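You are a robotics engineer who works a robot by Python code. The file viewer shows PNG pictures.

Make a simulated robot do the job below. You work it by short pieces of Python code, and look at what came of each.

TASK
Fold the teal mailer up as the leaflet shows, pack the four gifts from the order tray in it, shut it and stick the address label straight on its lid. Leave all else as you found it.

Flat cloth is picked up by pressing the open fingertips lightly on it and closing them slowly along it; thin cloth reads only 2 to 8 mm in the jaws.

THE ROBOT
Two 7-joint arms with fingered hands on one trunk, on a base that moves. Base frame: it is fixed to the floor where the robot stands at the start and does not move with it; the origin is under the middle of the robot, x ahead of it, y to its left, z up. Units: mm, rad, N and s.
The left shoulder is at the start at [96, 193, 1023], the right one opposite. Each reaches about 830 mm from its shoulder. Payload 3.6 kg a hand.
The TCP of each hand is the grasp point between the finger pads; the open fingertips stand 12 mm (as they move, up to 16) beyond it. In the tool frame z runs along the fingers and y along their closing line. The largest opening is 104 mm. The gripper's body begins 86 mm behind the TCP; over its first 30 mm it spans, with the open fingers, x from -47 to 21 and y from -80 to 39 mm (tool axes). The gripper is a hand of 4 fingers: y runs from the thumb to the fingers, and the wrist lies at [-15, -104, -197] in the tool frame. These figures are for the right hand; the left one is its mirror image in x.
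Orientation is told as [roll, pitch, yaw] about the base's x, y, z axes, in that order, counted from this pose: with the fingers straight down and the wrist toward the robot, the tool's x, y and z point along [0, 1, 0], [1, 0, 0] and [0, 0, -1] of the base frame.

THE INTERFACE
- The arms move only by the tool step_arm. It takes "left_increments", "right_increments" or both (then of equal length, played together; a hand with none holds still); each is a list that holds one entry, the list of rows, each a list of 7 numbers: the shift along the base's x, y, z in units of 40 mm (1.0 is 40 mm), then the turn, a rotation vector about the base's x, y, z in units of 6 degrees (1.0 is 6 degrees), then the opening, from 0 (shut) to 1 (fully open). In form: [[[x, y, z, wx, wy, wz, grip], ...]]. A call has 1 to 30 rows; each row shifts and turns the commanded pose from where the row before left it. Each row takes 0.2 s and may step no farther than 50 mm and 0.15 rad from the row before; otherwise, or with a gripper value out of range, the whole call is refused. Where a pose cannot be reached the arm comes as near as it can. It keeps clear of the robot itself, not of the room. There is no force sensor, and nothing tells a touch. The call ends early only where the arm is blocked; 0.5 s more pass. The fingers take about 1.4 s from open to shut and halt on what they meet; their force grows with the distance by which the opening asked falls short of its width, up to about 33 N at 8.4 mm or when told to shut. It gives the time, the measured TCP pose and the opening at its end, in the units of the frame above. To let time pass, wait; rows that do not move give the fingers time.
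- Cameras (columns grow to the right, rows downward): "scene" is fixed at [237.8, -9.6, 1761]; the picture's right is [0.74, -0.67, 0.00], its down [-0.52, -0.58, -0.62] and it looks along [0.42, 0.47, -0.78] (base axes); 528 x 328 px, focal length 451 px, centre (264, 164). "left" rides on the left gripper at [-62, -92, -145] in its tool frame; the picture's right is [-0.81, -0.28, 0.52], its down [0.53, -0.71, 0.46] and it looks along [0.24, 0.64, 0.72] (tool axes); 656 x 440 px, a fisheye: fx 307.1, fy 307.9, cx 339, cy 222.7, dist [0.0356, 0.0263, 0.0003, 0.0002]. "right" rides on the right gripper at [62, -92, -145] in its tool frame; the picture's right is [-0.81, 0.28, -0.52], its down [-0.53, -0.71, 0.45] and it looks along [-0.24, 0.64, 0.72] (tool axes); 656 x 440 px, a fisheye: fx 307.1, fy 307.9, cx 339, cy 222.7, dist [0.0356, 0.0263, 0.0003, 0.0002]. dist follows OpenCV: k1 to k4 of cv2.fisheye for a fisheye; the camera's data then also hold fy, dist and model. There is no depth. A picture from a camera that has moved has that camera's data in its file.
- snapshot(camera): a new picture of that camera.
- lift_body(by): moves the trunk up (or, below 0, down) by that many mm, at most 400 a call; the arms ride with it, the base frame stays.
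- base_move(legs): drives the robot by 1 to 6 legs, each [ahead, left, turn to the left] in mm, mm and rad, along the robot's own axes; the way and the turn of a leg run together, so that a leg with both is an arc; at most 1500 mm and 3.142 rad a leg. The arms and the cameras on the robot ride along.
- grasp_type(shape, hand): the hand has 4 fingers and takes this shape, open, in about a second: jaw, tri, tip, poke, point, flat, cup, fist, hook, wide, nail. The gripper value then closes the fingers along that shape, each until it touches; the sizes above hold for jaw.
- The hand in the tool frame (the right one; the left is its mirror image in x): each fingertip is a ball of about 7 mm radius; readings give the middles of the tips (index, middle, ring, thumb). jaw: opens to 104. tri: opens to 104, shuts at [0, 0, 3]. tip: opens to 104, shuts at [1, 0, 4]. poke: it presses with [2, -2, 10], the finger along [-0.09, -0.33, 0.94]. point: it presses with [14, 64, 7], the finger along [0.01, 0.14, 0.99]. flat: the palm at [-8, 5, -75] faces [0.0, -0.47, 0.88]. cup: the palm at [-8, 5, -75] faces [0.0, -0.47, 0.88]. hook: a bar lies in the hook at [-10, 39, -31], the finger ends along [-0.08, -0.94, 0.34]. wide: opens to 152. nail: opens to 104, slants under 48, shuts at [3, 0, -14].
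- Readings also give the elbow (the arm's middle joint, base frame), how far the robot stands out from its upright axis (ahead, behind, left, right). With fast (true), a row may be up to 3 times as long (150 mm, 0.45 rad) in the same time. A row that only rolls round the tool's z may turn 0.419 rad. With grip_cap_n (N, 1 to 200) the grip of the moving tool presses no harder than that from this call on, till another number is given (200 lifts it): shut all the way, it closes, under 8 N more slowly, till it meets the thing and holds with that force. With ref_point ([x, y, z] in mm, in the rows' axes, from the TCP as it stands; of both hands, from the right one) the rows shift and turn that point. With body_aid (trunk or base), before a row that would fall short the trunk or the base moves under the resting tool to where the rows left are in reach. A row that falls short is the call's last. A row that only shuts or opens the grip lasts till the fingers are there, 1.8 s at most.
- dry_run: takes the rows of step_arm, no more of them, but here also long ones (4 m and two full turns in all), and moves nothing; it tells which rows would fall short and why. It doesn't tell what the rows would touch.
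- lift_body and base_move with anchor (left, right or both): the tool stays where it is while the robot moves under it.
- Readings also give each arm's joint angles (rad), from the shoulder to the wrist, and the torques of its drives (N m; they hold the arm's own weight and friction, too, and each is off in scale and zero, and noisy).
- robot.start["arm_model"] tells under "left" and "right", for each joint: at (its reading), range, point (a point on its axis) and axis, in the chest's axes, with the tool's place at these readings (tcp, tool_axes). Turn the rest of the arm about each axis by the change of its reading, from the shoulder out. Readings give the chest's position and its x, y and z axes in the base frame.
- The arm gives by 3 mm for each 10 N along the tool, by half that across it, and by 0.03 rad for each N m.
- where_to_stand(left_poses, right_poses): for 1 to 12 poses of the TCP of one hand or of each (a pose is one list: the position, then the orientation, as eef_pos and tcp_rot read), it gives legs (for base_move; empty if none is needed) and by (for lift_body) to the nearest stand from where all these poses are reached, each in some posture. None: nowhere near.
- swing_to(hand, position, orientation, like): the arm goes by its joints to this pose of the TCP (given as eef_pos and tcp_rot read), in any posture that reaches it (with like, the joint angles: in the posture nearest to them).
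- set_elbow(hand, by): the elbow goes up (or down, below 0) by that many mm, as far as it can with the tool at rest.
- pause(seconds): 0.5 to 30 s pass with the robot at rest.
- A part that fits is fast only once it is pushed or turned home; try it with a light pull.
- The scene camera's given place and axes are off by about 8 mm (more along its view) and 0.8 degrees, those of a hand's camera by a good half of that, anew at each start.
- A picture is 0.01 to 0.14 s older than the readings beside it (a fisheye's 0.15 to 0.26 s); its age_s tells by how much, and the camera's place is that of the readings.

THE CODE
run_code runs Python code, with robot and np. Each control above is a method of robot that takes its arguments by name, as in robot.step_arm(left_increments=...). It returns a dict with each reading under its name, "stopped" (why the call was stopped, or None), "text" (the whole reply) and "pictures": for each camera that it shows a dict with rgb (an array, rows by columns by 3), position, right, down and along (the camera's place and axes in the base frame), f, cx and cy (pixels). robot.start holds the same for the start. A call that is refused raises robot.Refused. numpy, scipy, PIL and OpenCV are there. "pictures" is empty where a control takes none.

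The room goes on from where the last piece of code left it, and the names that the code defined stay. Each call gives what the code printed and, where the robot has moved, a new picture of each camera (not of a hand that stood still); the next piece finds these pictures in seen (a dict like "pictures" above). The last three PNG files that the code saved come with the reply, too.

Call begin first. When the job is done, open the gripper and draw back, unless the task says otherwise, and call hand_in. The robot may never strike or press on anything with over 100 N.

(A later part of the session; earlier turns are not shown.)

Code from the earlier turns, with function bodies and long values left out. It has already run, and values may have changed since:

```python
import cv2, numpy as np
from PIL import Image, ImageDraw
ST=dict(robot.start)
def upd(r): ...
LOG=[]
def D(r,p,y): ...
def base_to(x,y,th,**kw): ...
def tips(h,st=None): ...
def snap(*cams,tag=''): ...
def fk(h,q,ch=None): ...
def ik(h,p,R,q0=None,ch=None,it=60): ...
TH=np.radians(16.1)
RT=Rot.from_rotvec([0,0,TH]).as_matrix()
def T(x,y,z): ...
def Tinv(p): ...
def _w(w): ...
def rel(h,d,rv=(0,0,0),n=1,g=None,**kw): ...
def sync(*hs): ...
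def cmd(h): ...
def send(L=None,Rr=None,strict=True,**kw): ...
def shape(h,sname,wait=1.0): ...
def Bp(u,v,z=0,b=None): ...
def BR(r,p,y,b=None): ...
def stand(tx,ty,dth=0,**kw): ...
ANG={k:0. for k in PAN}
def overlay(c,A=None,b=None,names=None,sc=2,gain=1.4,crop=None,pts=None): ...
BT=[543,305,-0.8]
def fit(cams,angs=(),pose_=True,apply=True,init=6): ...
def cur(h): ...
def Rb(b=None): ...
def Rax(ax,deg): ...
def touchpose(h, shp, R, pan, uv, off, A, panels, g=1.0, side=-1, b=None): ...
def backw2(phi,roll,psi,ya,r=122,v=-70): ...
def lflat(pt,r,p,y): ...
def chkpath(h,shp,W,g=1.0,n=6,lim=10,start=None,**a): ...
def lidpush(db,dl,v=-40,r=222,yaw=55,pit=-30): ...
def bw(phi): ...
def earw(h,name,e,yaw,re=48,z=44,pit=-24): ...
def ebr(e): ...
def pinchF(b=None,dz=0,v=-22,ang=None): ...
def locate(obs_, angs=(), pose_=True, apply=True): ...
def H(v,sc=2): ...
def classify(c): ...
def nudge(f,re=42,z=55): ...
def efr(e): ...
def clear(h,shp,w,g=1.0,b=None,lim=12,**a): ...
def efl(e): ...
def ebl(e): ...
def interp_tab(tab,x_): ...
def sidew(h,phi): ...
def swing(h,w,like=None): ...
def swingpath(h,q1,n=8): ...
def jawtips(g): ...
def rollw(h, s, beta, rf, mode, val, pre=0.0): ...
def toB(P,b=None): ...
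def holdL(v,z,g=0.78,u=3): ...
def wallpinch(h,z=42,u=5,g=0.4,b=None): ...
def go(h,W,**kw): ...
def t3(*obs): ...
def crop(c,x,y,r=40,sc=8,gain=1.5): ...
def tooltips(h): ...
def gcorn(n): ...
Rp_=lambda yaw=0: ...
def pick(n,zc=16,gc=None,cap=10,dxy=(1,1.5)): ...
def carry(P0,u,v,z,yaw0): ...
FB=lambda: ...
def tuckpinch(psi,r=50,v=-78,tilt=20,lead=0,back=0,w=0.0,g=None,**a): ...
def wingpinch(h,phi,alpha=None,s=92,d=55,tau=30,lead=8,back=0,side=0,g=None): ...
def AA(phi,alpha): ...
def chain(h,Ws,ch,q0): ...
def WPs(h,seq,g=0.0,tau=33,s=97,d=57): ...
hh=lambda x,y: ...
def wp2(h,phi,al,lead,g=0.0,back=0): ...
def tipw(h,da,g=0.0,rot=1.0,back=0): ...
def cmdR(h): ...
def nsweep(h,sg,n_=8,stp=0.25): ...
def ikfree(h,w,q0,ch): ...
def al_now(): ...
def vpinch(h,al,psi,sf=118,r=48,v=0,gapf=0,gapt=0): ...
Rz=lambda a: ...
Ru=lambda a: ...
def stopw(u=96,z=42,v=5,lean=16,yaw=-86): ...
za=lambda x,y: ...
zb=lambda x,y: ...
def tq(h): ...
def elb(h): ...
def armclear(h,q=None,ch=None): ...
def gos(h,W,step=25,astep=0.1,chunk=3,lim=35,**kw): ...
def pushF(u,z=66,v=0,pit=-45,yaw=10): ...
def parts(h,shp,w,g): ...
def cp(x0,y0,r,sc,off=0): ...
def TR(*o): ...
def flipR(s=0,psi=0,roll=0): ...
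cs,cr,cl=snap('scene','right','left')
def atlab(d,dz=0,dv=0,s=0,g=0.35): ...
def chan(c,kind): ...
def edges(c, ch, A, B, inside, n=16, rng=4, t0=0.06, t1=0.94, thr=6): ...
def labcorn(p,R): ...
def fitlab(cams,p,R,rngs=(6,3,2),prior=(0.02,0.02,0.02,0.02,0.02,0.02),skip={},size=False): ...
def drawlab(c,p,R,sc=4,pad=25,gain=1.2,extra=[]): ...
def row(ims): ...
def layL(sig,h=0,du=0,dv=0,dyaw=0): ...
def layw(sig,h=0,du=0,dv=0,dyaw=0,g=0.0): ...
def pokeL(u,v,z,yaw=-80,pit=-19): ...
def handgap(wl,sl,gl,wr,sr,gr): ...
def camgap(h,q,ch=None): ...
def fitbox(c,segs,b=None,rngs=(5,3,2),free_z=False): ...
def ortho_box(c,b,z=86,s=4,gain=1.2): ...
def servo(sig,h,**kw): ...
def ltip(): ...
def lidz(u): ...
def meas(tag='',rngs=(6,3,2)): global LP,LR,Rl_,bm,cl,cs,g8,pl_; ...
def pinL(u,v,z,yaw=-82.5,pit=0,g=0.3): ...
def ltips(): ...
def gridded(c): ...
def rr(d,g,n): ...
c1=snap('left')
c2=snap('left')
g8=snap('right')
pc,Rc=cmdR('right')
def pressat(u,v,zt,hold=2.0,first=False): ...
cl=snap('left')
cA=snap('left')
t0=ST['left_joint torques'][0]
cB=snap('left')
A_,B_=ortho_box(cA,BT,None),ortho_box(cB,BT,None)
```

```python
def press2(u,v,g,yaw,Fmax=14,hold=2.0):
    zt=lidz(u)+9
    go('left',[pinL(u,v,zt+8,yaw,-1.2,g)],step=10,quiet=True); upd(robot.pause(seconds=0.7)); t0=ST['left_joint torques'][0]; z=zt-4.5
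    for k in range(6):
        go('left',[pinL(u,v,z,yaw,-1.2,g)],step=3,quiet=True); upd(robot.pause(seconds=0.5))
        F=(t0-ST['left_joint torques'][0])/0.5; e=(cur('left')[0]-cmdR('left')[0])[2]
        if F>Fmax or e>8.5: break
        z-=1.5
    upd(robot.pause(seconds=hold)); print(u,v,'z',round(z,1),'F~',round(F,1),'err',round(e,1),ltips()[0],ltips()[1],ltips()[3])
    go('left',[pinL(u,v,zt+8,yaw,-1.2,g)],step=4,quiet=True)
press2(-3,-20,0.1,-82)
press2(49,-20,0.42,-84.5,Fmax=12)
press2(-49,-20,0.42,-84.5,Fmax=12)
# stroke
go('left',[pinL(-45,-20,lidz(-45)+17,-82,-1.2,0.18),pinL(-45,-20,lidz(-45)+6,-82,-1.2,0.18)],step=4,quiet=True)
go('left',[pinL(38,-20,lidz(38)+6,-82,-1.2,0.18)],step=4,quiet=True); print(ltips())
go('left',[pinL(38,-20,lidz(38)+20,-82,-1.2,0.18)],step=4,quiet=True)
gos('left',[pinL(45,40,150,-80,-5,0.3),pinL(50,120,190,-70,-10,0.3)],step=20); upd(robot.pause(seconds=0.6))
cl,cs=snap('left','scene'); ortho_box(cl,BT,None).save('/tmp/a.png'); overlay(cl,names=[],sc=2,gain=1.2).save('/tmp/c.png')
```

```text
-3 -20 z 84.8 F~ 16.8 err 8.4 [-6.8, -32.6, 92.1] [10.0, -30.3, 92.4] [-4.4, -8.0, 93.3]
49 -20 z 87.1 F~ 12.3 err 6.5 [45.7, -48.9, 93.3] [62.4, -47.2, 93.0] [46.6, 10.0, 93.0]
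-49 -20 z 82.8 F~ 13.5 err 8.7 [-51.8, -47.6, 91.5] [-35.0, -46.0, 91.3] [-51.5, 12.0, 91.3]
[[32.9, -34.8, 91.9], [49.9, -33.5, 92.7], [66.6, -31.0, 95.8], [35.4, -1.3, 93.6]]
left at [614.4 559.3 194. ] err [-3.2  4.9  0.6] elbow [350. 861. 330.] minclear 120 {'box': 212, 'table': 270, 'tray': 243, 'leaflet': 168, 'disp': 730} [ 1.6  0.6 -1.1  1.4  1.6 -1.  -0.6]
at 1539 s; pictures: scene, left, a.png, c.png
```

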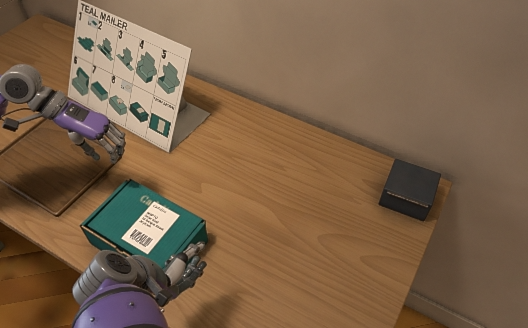

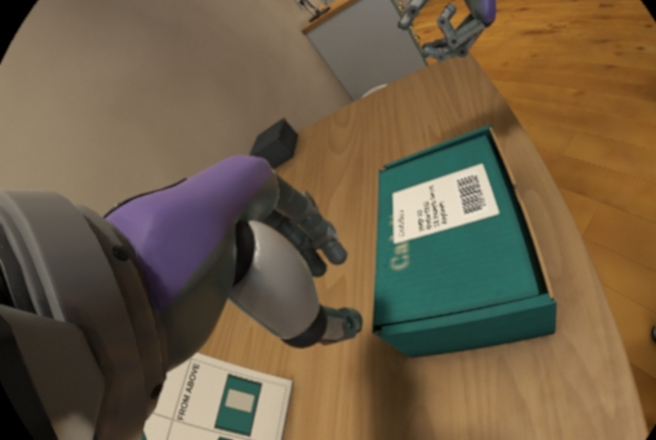

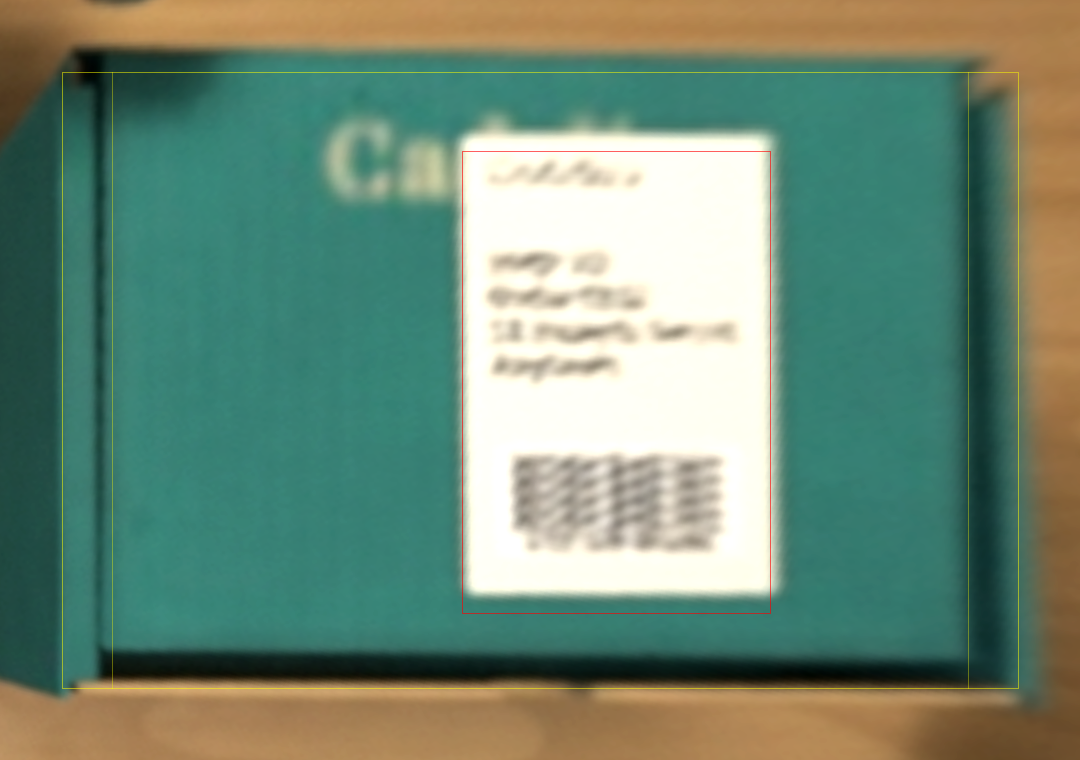

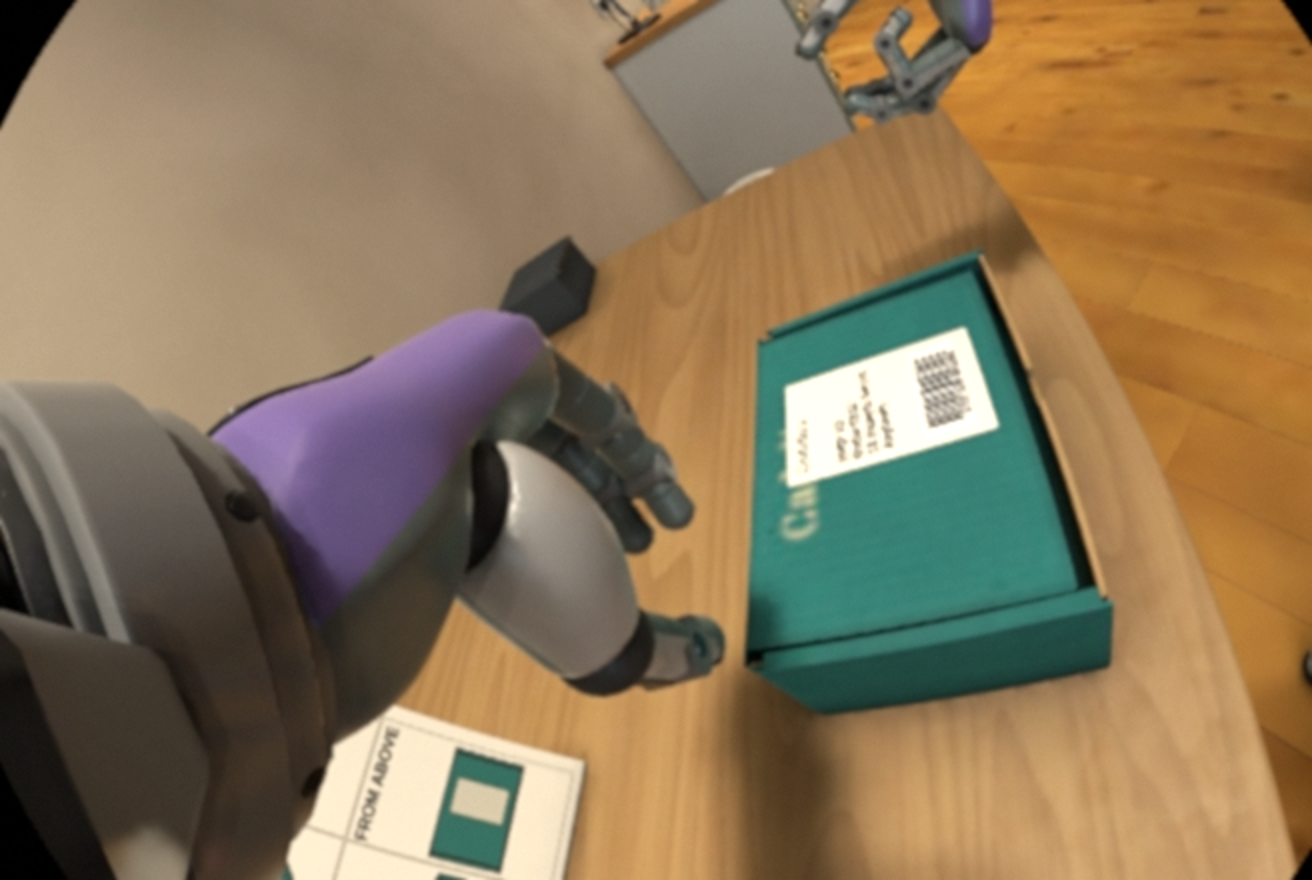

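```python
gos('left',[(Bp(60,240,240),BR(0,-10,-55),0.7)])
gos('right',[(np.array([640,230,210.]),flipR(8,0),0.3)])
tgt=(np.array([640,230,220.]),D(0,-25,0),1.0)
q,e,a=ik('right',*_w(tgt)[:2],[1.0,0.9,-0.5,2.1,0.5,-1.2,0.8]); print(np.round(q,2),e,a); q0=np.array(ST['right_joint angles']); ok=True
for t in np.linspace(0,1,8):
    qq=q0+(q-q0)*t; p,R,pts,_=fk('right',qq); ac=armclear('right',qq); cc=clear('right','tri',(Tinv(p),RT.T@R),1.0,lim=50); print(Tinv(p),min(ac.values()),cc); ok&=(min(ac.values())>50 and not cc)
if ok:
    swing('right',tgt,like=q); shape('right','jaw'); send(None,[[0,0,0,0,0,0,g] for g in (0.8,0.6,0.45,0.3,0.2,0.12,0.06,0.0)],grip_cap_n=15); upd(robot.pause(seconds=0.6)); print(np.round(tooltips('right'),1).tolist())
cs=snap('scene'); ANG['back']=85.5; ANG['lid']=97; fit([cs],[],apply=False)
overlay(cs,names=['lid','front','sR'],sc=5,gain=1.2,crop=(60,150,260,310)).save('/tmp/a.png')
```

```text
left at [624.4 678.  239.3] err [-1.5  4.4 -0.7] elbow [310. 932. 359.] minclear 168 {'box': 307, 'table': 304, 'tray': 285, 'leaflet': 189, 'disp': 844} [ 1.6  0.8 -1.   1.5  1.6 -1.  -0.5]
right at [638.8 228.7 209.8] err [-1.2 -1.3 -0.2] elbow [254.  73. 443.] minclear 191 {'box': 172, 'table': 253, 'tray': 457, 'leaflet': 403, 'disp': 509} [ 2.1  1.1 -2.   1.9  0.7 -0.8 -1.9]
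[ 1.   0.9 -0.5  1.9  0.5 -0.9  0.7] 0.0005367297336973148 0.00025032009718051917
[638.9 229.9 208.8] 172 {}
[646.4 248.7 214.9] 173 {}
[649.2 262.3 217.6] 178 {}
[649.1 270.9 217.7] 184 {}
[647.2 273.9 216.9] 190 {}
[644.9 269.8 216.6] 196 {}
[642.8 256.1 217.6] 201 {}
[640. 230. 220.] 208 {}
swing right [640.9 228.8 219.7] err [ 0.9 -1.2 -0.3] [0.99, 0.93, -0.47, 1.88, 0.5, -0.96, 0.65]
[[7.7, 4.2, 4.4], [-11.3, 3.2, 1.8], [-26.5, 4.8, -0.4], [-1.0, -1.9, 1.6]]
fit [560.  435.8  -1.5] {} cost 668 -> 611
at 1555 s; pictures: scene, right, left, a.png
```

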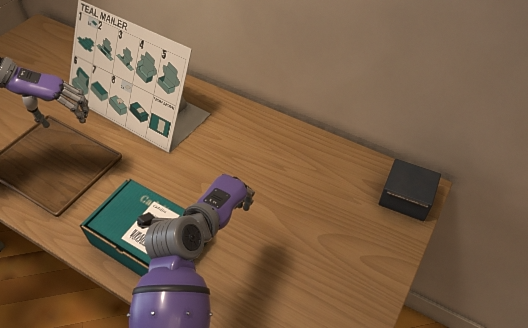

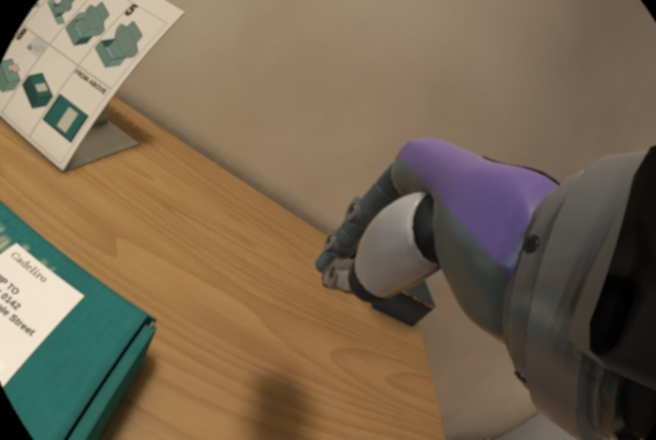

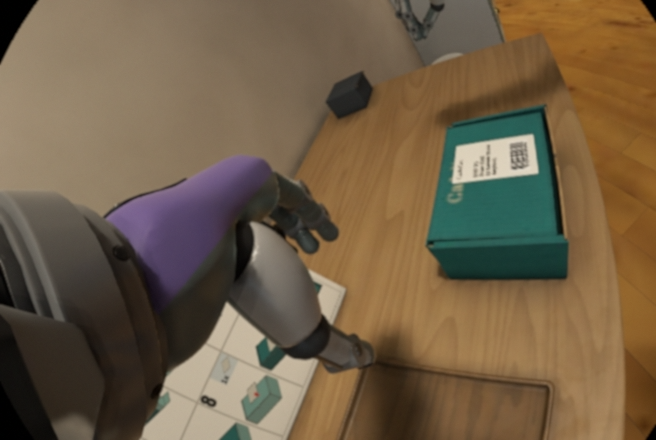

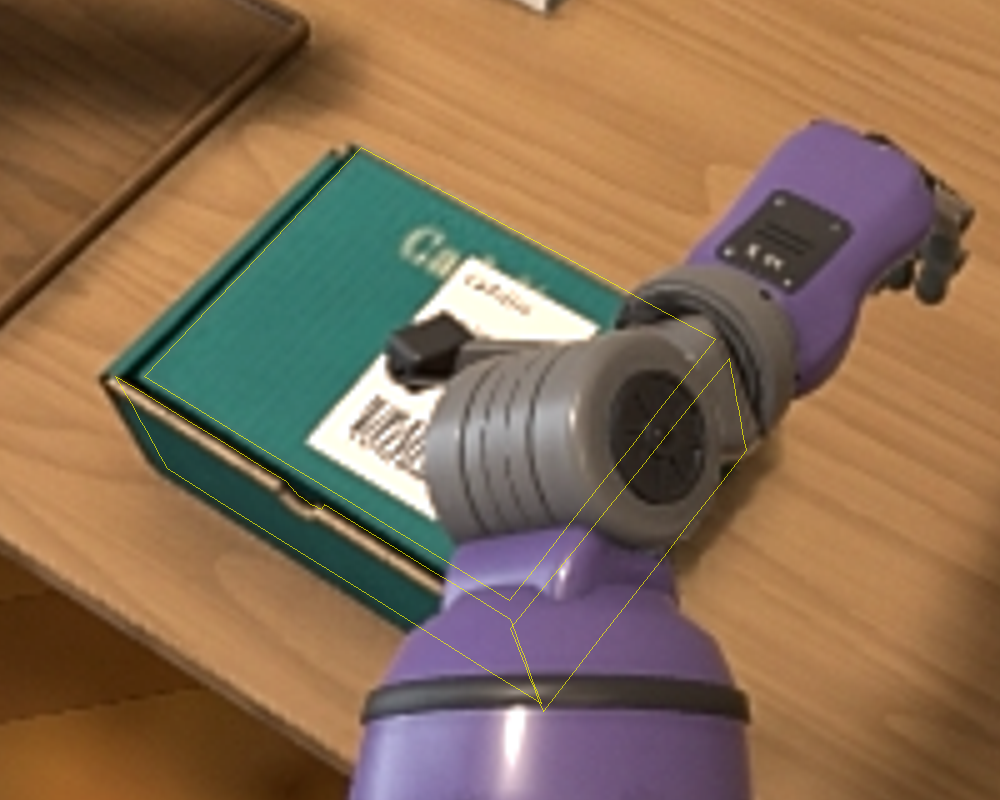

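```python
BT[:]=[561.5,434.8,-0.9]
gos('left',[(np.array([560,720,250.]),D(0,-10,-50),0.7)])
stand(25,400,0); stand(100,400,0)
print(cur('left')[0],cur('right')[0],armclear('left'),armclear('right'))
WR=[(np.array([590,280,160.]),D(0,-10,0),0.0),(np.array([540,330,135.]),D(0,-10,0),0.0),(Bp(-80,-40,122),BR(0,-30,2),0.0),pushF(-120,105,0,-40,2),pushF(-118,60,0,-40,2),pushF(-108,30,0,-38,2)]
print(chkpath('right','jaw',[(*cmdR('right'),0.0)]+WR,0.0,lim=15))
gos('right',WR[:5],step=20)
b_=T(120,415,0); base_to(b_[0],b_[1],TH,anchor='right'); sync('left'); print(cur('right')[0],cmd('right'))
gos('right',WR[5:],step=10)
WL=[(Bp(70,240,230),BR(0,-10,-55),0.7),stopw(114,150,110,8),stopw(114,110,20,12),stopw(108,66,8,17),stopw(100,66,8,18,-85.5)]
print(chkpath('left','jaw',[(*cmdR('left'),0.7)]+WL,0.7,lim=20))
gos('left',WL,step=20)
upd(robot.pause(seconds=0.6)); cs,cr,cl=snap('scene','right','left')
overlay(cr,names=['front'],sc=2,gain=1.5).save('/tmp/b.png'); overlay(cl,names=['back'],sc=2,gain=1.3).save('/tmp/c.png')
```

```text
left at [559.2 721.7 249.5] err [-0.8  1.7 -0.5] elbow [241. 983. 372.] minclear 188 {'box': 338, 'table': 329, 'tray': 306, 'leaflet': 262, 'disp': 913} [ 1.5  1.1 -1.   1.8  1.6 -1.  -0.3]
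base [-87.0, 392.2, 0.284] [647.0, 260.0, 535.0, 513.0]
base [-17.2, 414.9, 0.287] [647.0, 260.0, 534.0, 514.0]
[631.4 598.3 249.5] [716.7 106.6 219.5] {'box': 276, 'table': 319, 'tray': 300, 'leaflet': 195, 'disp': 780} {'box': 277, 'table': 230, 'tray': 607, 'leaflet': 483, 'disp': 402}
None
right at [444.4 436.4  59.1] err [ 0.9 -0.3 -0.9] elbow [224. 132. 133.] minclear 131 {'box': 139, 'table': 138, 'tray': 298, 'leaflet': 494, 'disp': 666} [ 0.6  0.3 -1.5  2.  -1.1 -1.6  1.4]
base [3.5, 430.1, 0.282] [599.0, 260.0, 534.0, 336.0]
[444.9 436.4  60.4] (array([443.5, 436.7,  60. ]), array([ -0. , -40. ,   1.1]))
right at [453.2 436.8  28.2] err [-0.3  0.4 -1.8] elbow [234. 129. 129.] minclear 118 {'box': 124, 'table': 112, 'tray': 285, 'leaflet': 483, 'disp': 660} [ 0.6  0.4 -1.5  2.  -1.1 -1.5  1.5]
  seg 4 {'back': '14 thumb', 'lid': '14 thumb'}
  seg 5 {'back': '6 thumb', 'lid': '6 thumb'}
None
HALT: arm near {'box': 122, 'table': 196, 'tray': 199, 'leaflet': 33, 'disp': 532} [468. 666. 318.]
Traceback (most recent call last):
  File "code277", line 12, in <module>
    gos('left',WL,step=20)
    ~~~^^^^^^^^^^^^^^^^^^^
  File "code232", line 16, in gos
    if m<lim and i>0 and m<mprev: print('HALT: arm near',armclear(h),elb(h)); raise RuntimeError('arm near')
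                                                                              ^^^^^^^^^^^^^^^^^^^^^^^^^^^^^^
RuntimeError: arm near
at 1579 s; pictures: scene, right, left
```

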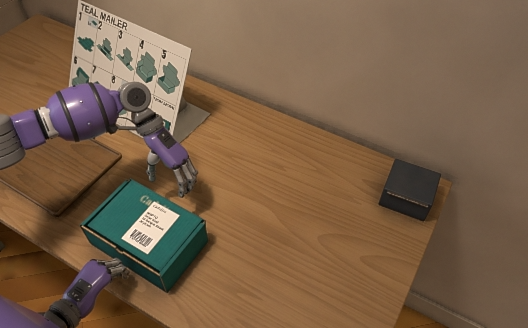

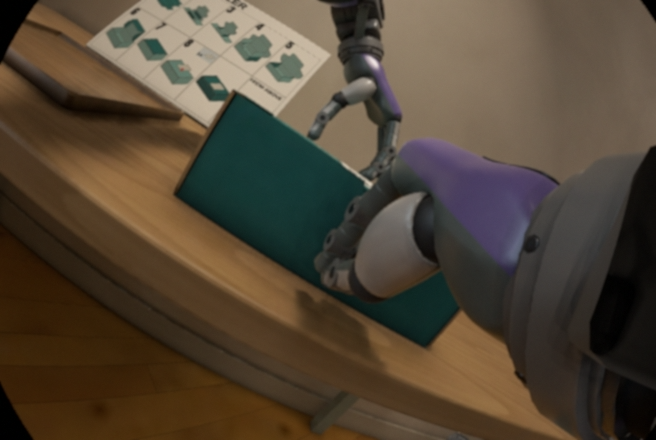

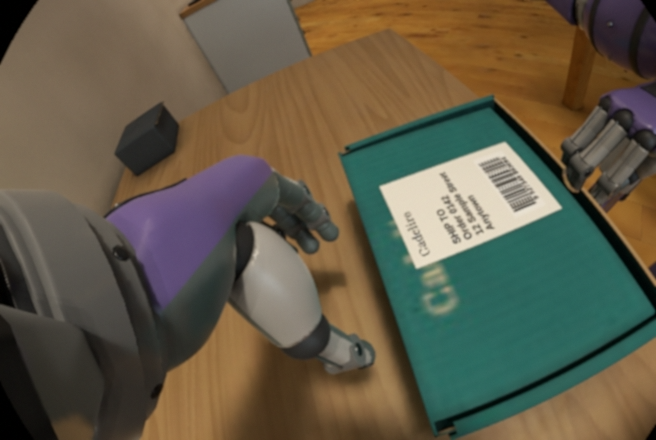

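```python
gos('left',WL[3:],step=12,lim=22)
go('right',[pushF(-93,30,0,-38,2)],step=4)
upd(robot.pause(seconds=0.6)); cs,cr,cl=snap('scene','right','left')
print(((Tinv(tips('right'))-[BT[0],BT[1],0])@Rb()).round(1).tolist(),ltips())
overlay(cr,names=['front'],sc=2,gain=1.5).save('/tmp/b.png'); overlay(cl,names=[],sc=2,gain=1.3).save('/tmp/c.png')
```

```text
left at [662.2 440.2  67.7] err [ 0.5 -1.   1.7] elbow [468. 646. 304.] minclear 30 {'box': 92, 'table': 163, 'tray': 182, 'leaflet': 35, 'disp': 517} [ 1.6  0.2 -1.2  0.7  1.8 -1.4 -1.1]
right at [467.6 437.3  29.2] err [-0.9  1.  -0.8] aerr 0.3 w 0.1
[[-86.4, 7.5, 28.6], [-88.2, -11.4, 29.8], [-87.6, -26.8, 32.9], [-92.6, -1.4, 27.1]] [[96.5, -36.6, 64.1], [113.3, -34.9, 59.6], [129.9, -35.7, 57.7], [96.8, 51.7, 66.6]]
at 1584 s; pictures: scene, right, left, b.png, c.png
```

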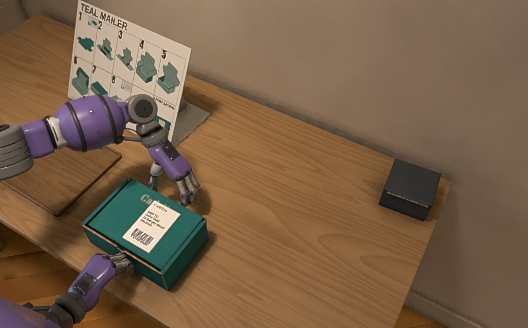

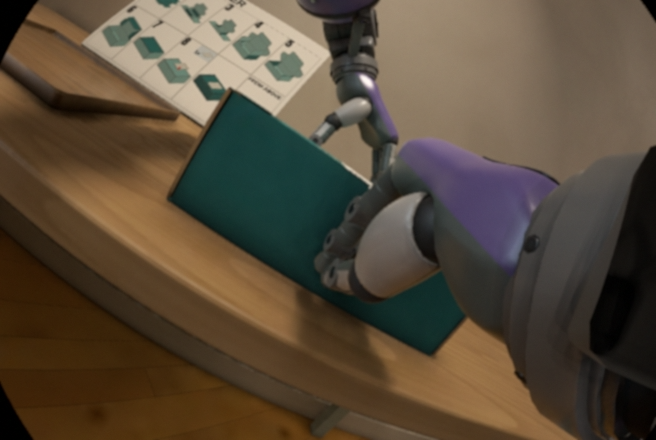

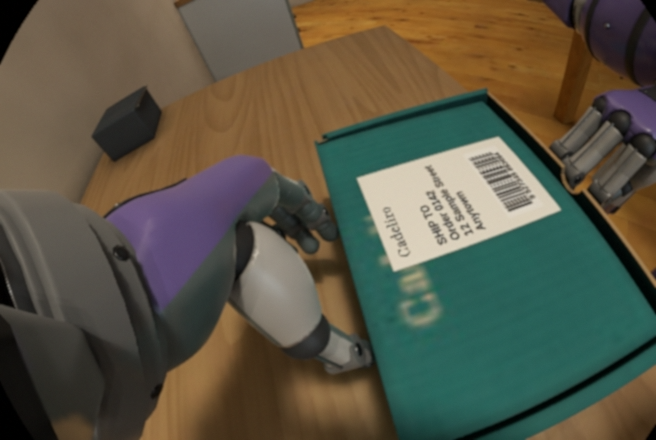

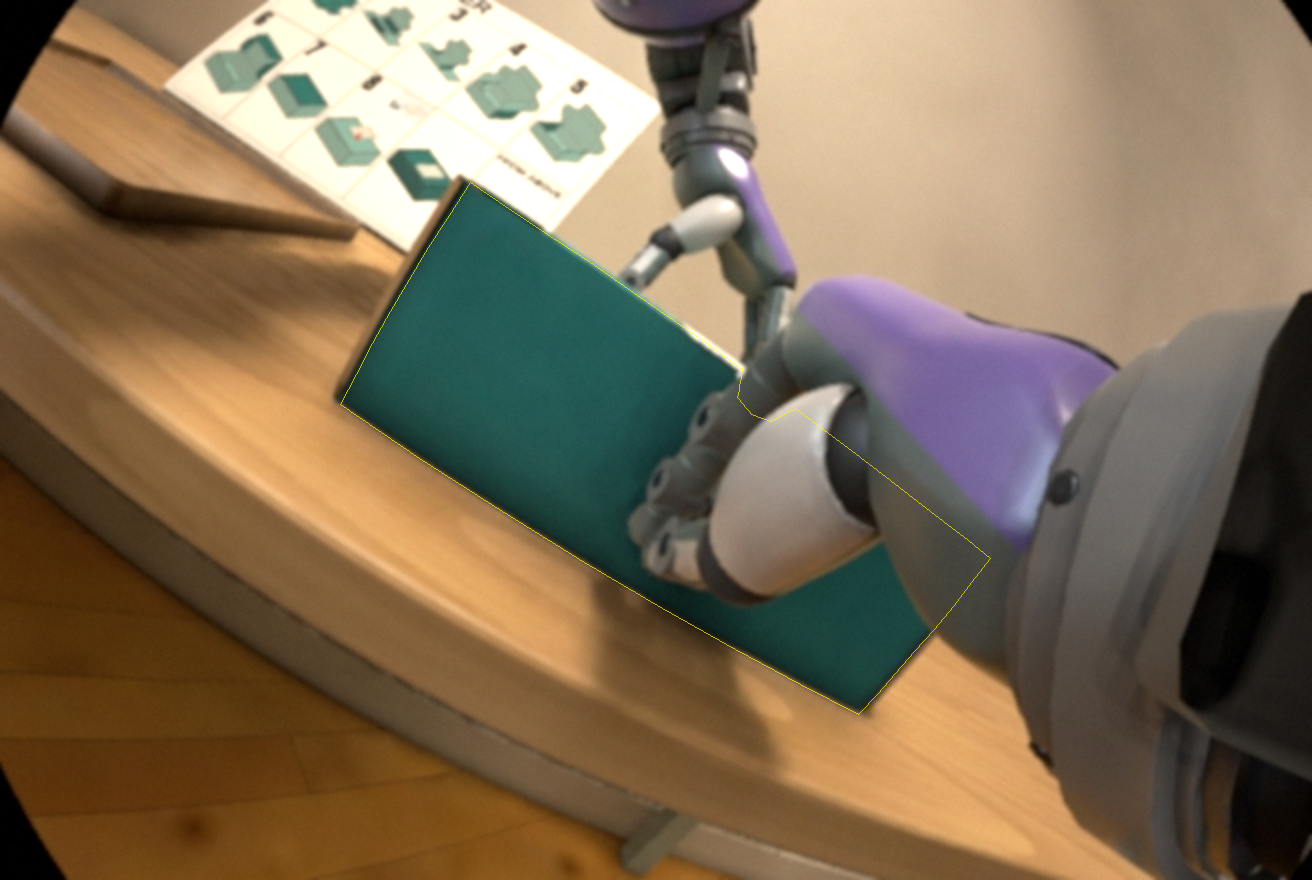

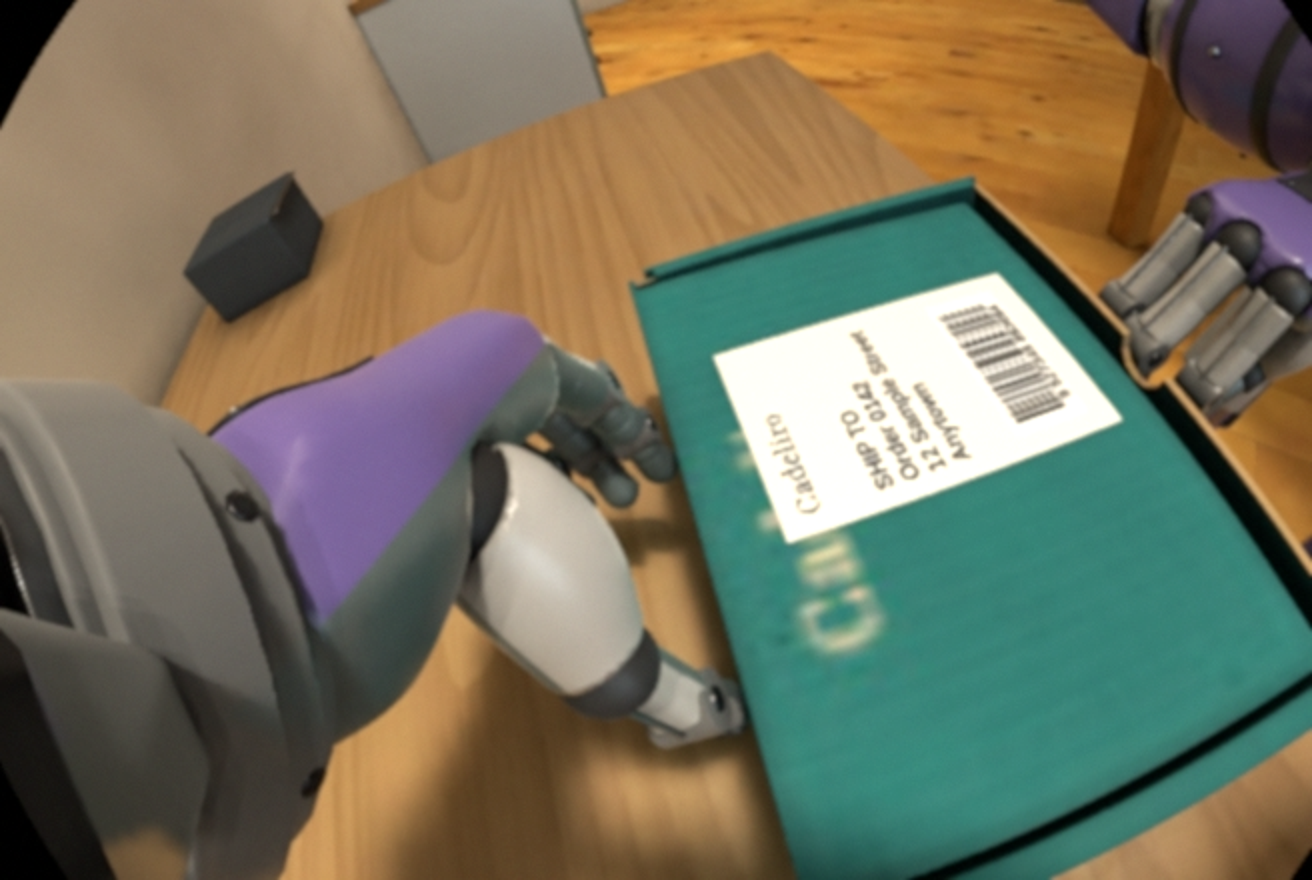

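```python
go('right',[pushF(-91,30,0,-38,2)],step=2,quiet=True)
ims=[]
for u in (94,91,88,86):
    go('left',[stopw(u,66,4,18,-85.5)],step=2,quiet=True); upd(robot.pause(seconds=0.6))
    print(u,cur('right')[0]-cmdR('right')[0],cur('left')[0]-cmdR('left')[0],ST['right_joint torques'],ST['left_joint torques'])
    c=snap('left'); ims.append(overlay(c,names=[],sc=2,gain=1.3,crop=(300,70,656,380)))
I=Image.new('RGB',(ims[0].width*2,ims[0].height*2))
for i,m in enumerate(ims): I.paste(m,((i%2)*m.width,(i//2)*m.height))
I.save('/tmp/c6.png')
```

```text
94 [-0.4 -0.5 -0.5] [ 2.1 -1.5  2.6] [4.09, -1.0, 2.71, 5.96, -0.8, 0.12, 0.12] [15.16, -0.05, 3.35, 2.74, 0.97, -0.37, 0.14]
91 [-0.8  0.7 -0.7] [ 2.1 -1.6  0.6] [3.98, -0.94, 3.06, 5.99, -0.77, 0.07, 0.09] [15.7, 0.12, 3.51, 2.41, 0.82, -0.61, 0.07]
88 [-0.9  0.8 -0.6] [ 1.8 -0.4  1.4] [4.22, -0.73, 2.9, 5.92, -0.77, 0.03, 0.1] [15.48, -0.31, 3.46, 2.56, 0.87, -0.64, 0.07]
86 [-1.2  0.8 -0.5] [ 2.6 -1.2  1.7] [4.41, -0.82, 3.11, 5.6, -0.76, 0.02, 0.07] [14.62, -0.13, 3.27, 2.82, 1.09, -1.03, 0.14]
at 1591 s; pictures: scene, left, c6.png
```

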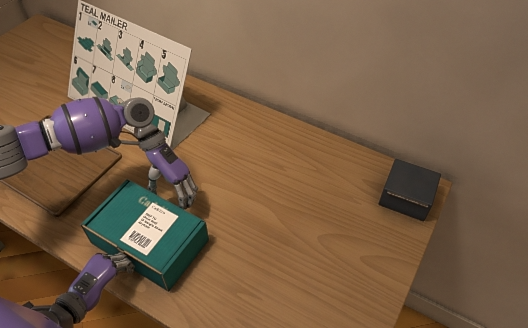

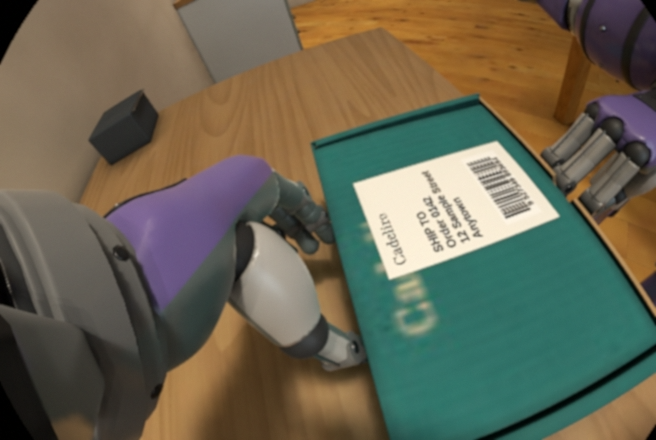

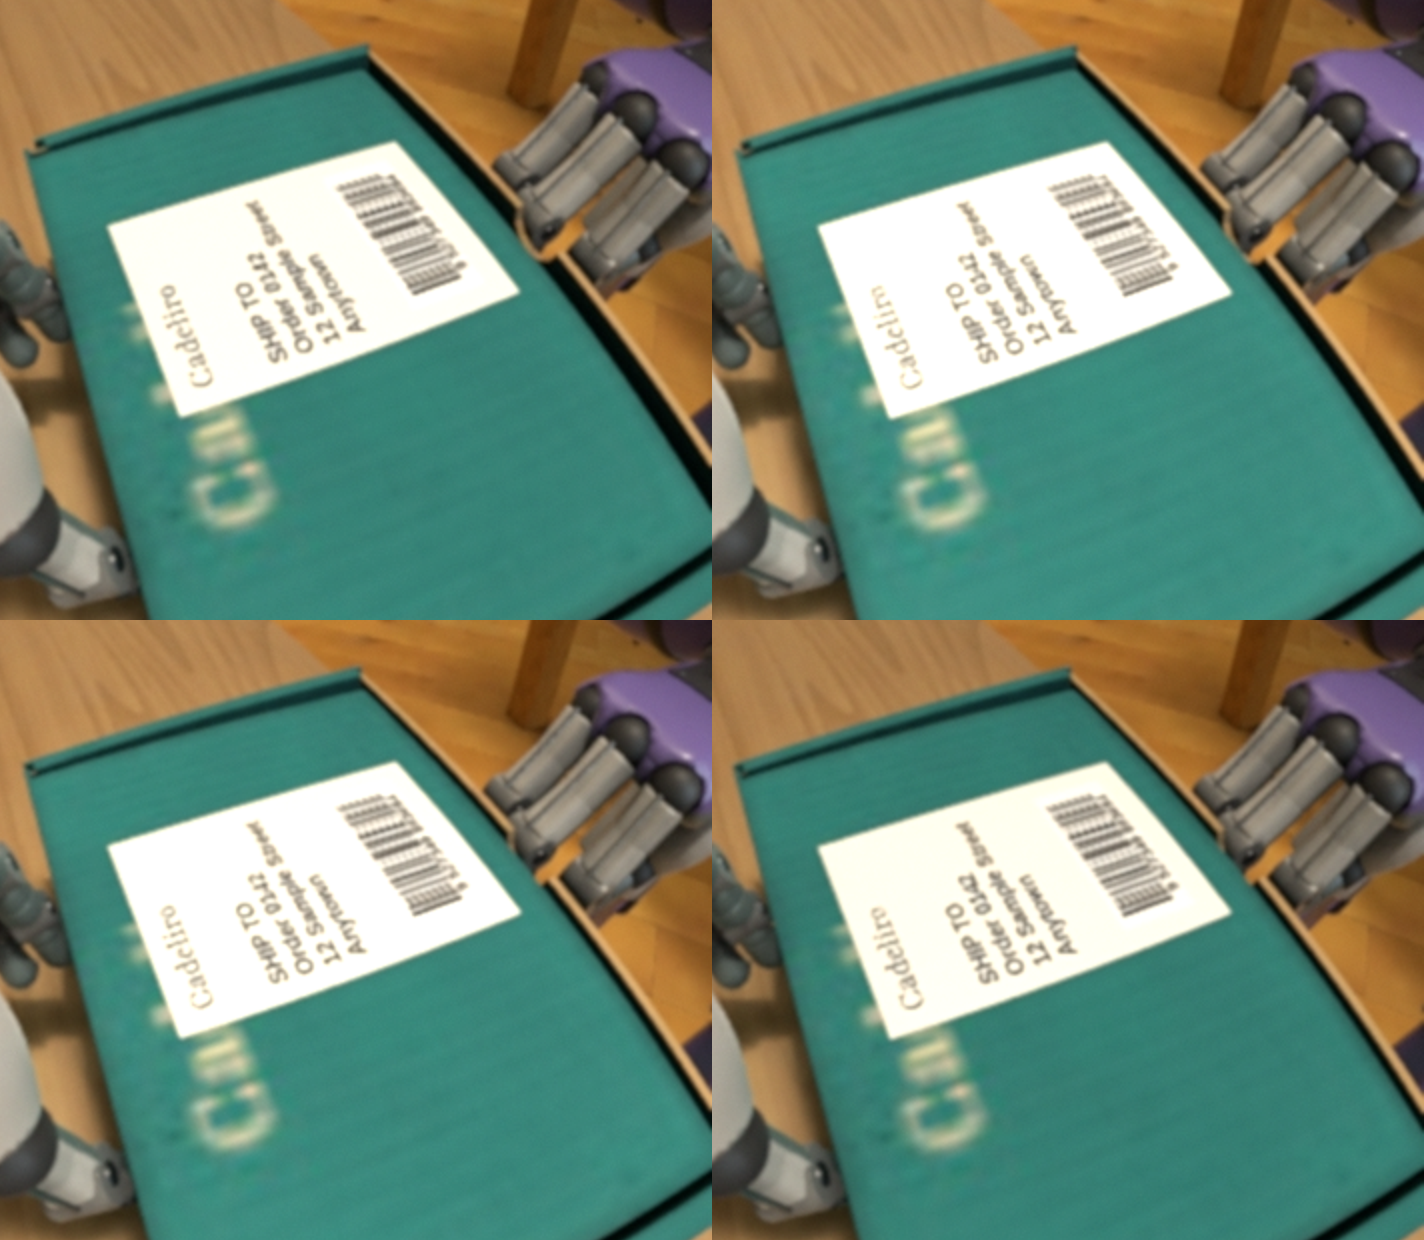

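```python
upd(robot.pause(seconds=5))
go('left',[stopw(100,66,4,17)],step=3,quiet=True); go('right',[pushF(-112,32,0,-38,2)],step=4,quiet=True)
upd(robot.pause(seconds=1.0)); cF=snap('left')
gos('left',[stopw(106,110,20,12),stopw(108,150,110,8),(Bp(70,240,230),BR(0,-10,-55),0.7)],step=20,lim=22)
gos('right',[pushF(-118,70,0,-42,2),pushF(-115,112,-10,-40,2),(Bp(-70,-50,130),BR(0,-28,2),0.0),(np.array([560,320,150.]),D(0,-5,0),0.0)],step=20)
gos('right',[(np.array([590,310,160.]),D(0,3,0),0.0)],step=20)
upd(robot.pause(seconds=20)); cr,cl,cs=snap('right','left','scene',tag='final')
overlay(cF,names=[],sc=2,gain=1.3).save('/tmp/c7.png'); overlay(cr,names=[],sc=2,gain=1.3).save('/tmp/b7.png'); ortho_box(cr,BT,None).save('/tmp/a7.png')
```

```text
left at [638.2 672.3 232.9] err [ 2.9 -1.4  2.9] elbow [302. 885. 375.] minclear 38 {'box': 298, 'table': 316, 'tray': 288, 'leaflet': 174, 'disp': 832} [ 1.4  1.2 -0.9  1.7  1.9 -1.  -0.7]
right at [561.8 319.5 150.4] err [ 1.8 -0.5  0.4] elbow [336.  81. 195.] minclear 117 {'box': 153, 'table': 145, 'tray': 406, 'leaflet': 378, 'disp': 534} [ 0.9  0.5 -0.8  2.3  0.2 -1.8  0.9]
right at [591.8 310.2 160.2] err [1.8 0.2 0.2] elbow [362.  89. 206.] minclear 145 {'box': 161, 'table': 149, 'tray': 426, 'leaflet': 347, 'disp': 504} [ 1.   0.5 -0.7  2.2  0.4 -1.8  0.8]
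at 1634 s; pictures: scene, right, left, c7.png, b7.png, a7.png
```

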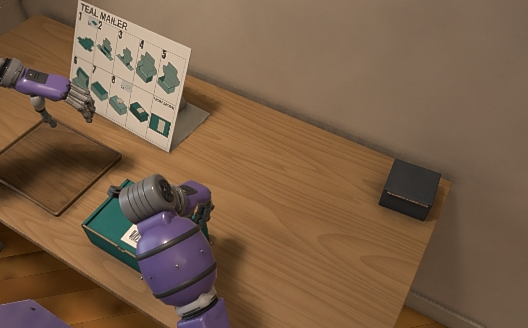

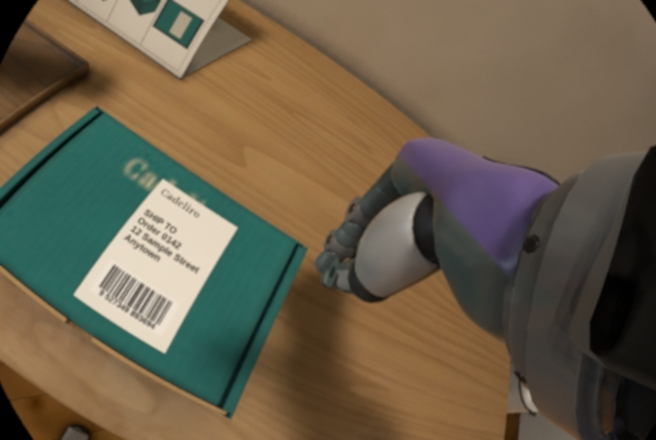

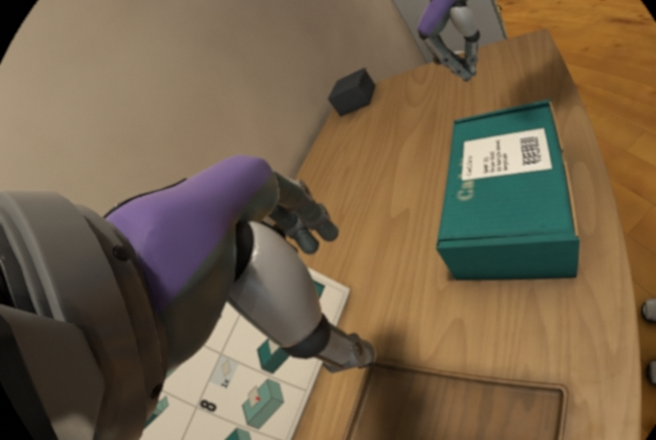

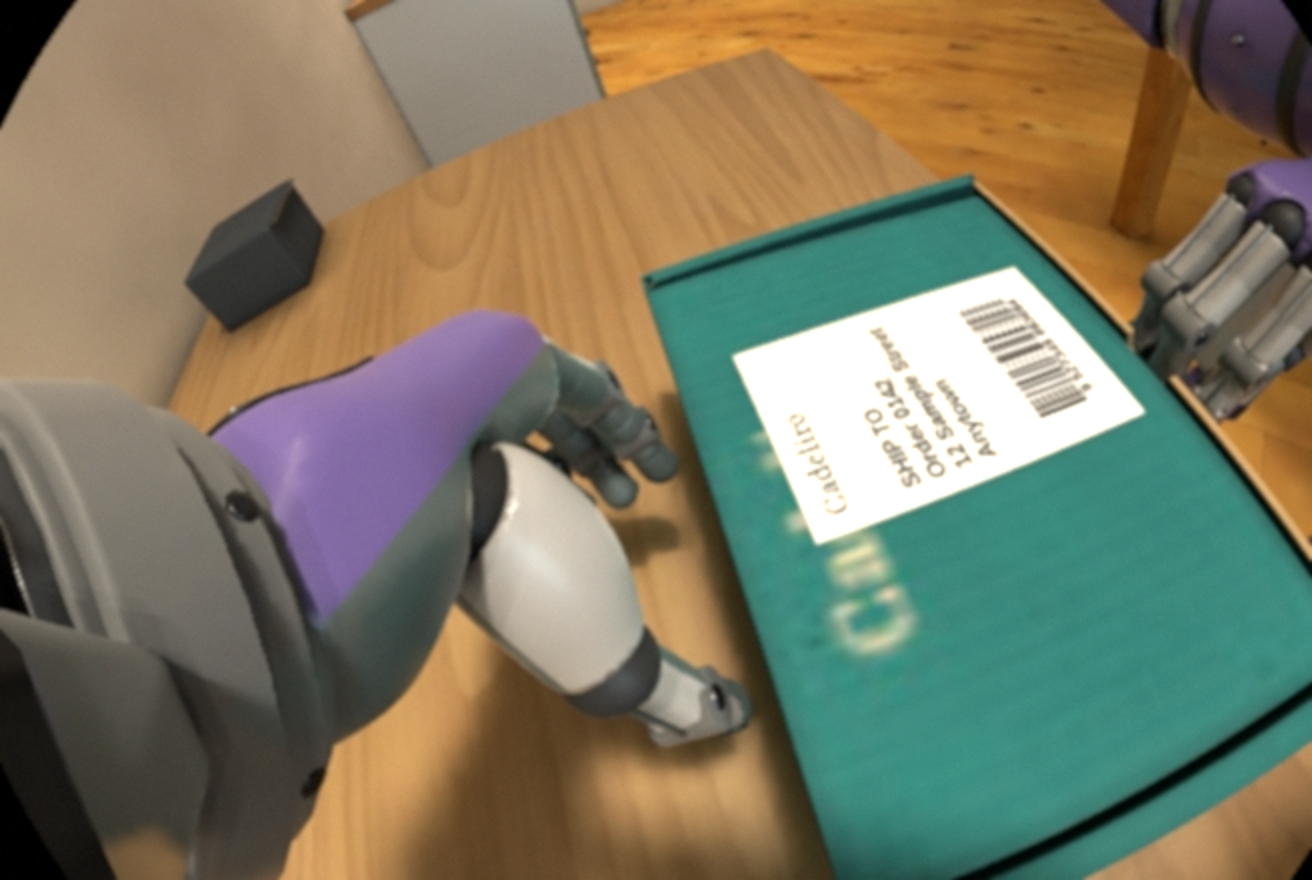

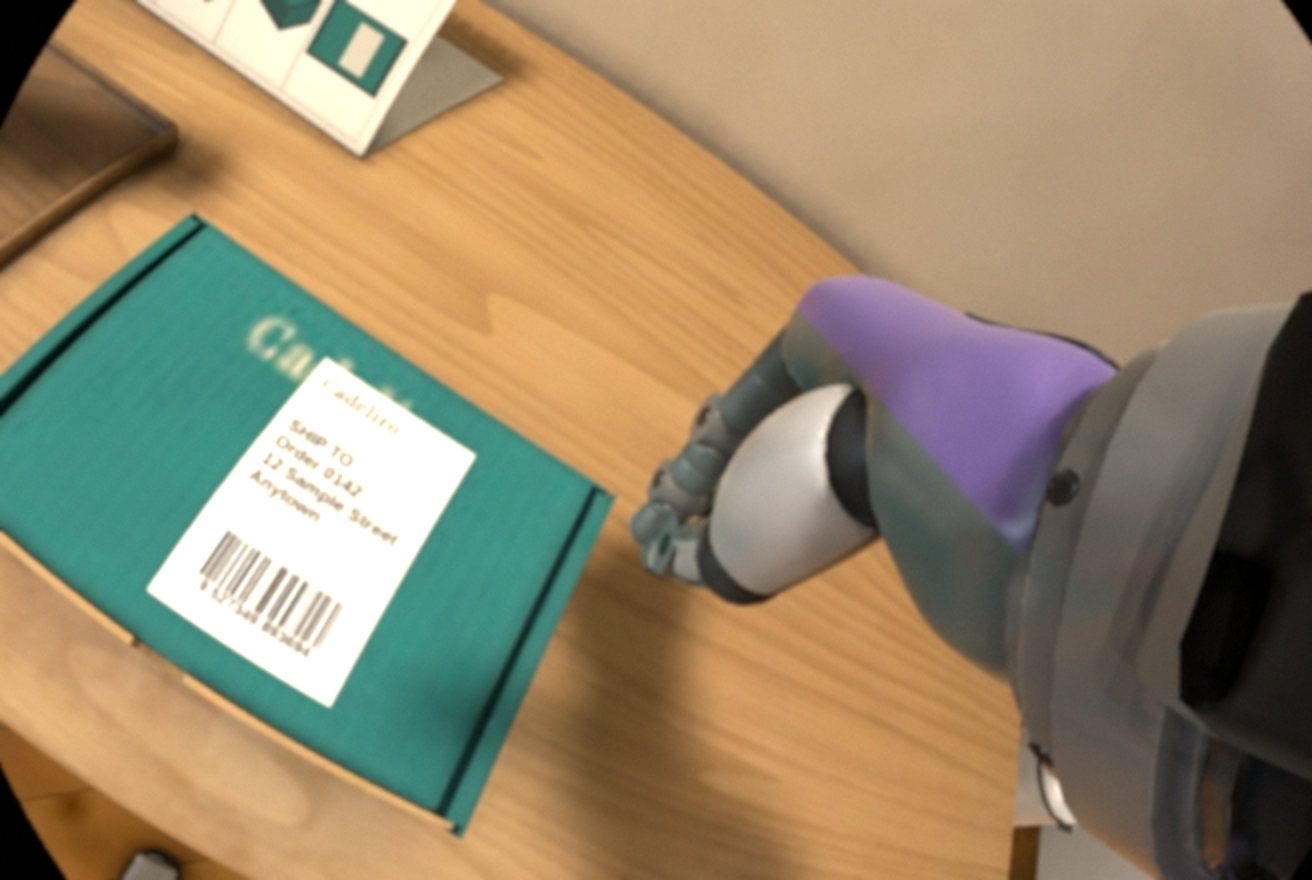

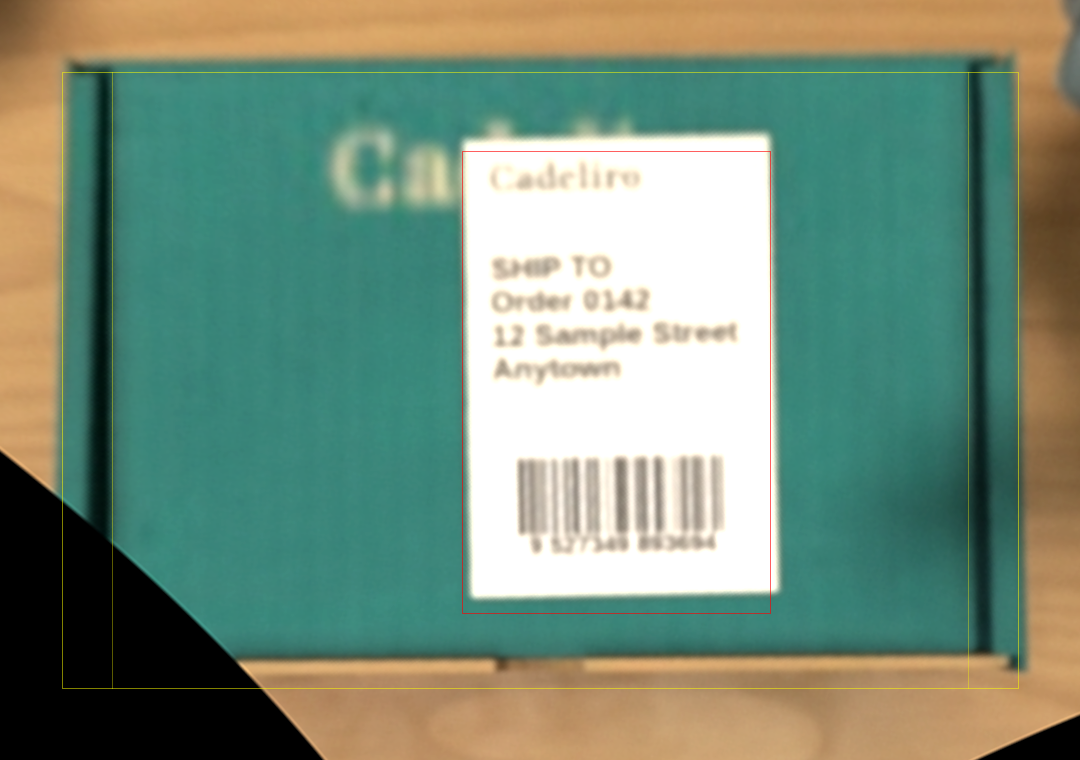

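```python
gos('right',[(np.array([670,190,250.]),D(0,-22,0),1.0)])
gos('left',[(np.array([640,680,290.]),D(0,-18,-25),1.0)])
stand(-60,415,0)
upd(robot.pause(seconds=3)); cs,cr,cl=snap('scene','right','left',tag='end')
print(ST['left_width'],ST['right_width'],cur('left')[0],cur('right')[0],armclear('left'),armclear('right'))
s0=LOG[0][1]['scene']['rgb']
Image.fromarray(np.vstack([s0,cs['rgb']])).resize((1056,1312),Image.BICUBIC).save('/tmp/end.png')
overlay(cs,names=[],sc=6,gain=1.15,crop=(60,160,230,310)).save('/tmp/end2.png')
```

```text
right at [672.2 189.  249.8] err [ 2.2 -1.  -0.2] elbow [316.   2. 249.] minclear 149 {'box': 256, 'table': 201, 'tray': 553, 'leaflet': 430, 'disp': 473} [ 1.   0.8 -0.4  2.2  0.4 -1.4  0.7]
left at [641.1 677.3 290.4] err [ 1.1 -2.7  0.4] elbow [255. 908. 404.] minclear 174 {'box': 324, 'table': 358, 'tray': 332, 'leaflet': 237, 'disp': 853} [ 1.4  1.4 -0.9  2.1  1.3 -0.8  0.3]
base [-172.8, 378.1, 0.282] [618.0, 260.0, 565.0, 485.0]
99.5 97.7 [457.9 680.5 290.1] [490.  191.8 248.7] {'box': 340, 'table': 370, 'tray': 356, 'leaflet': 414, 'disp': 951} {'box': 275, 'table': 289, 'tray': 564, 'leaflet': 548, 'disp': 624}
at 1645 s; pictures: scene, right, left, end.png, end2.png
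```

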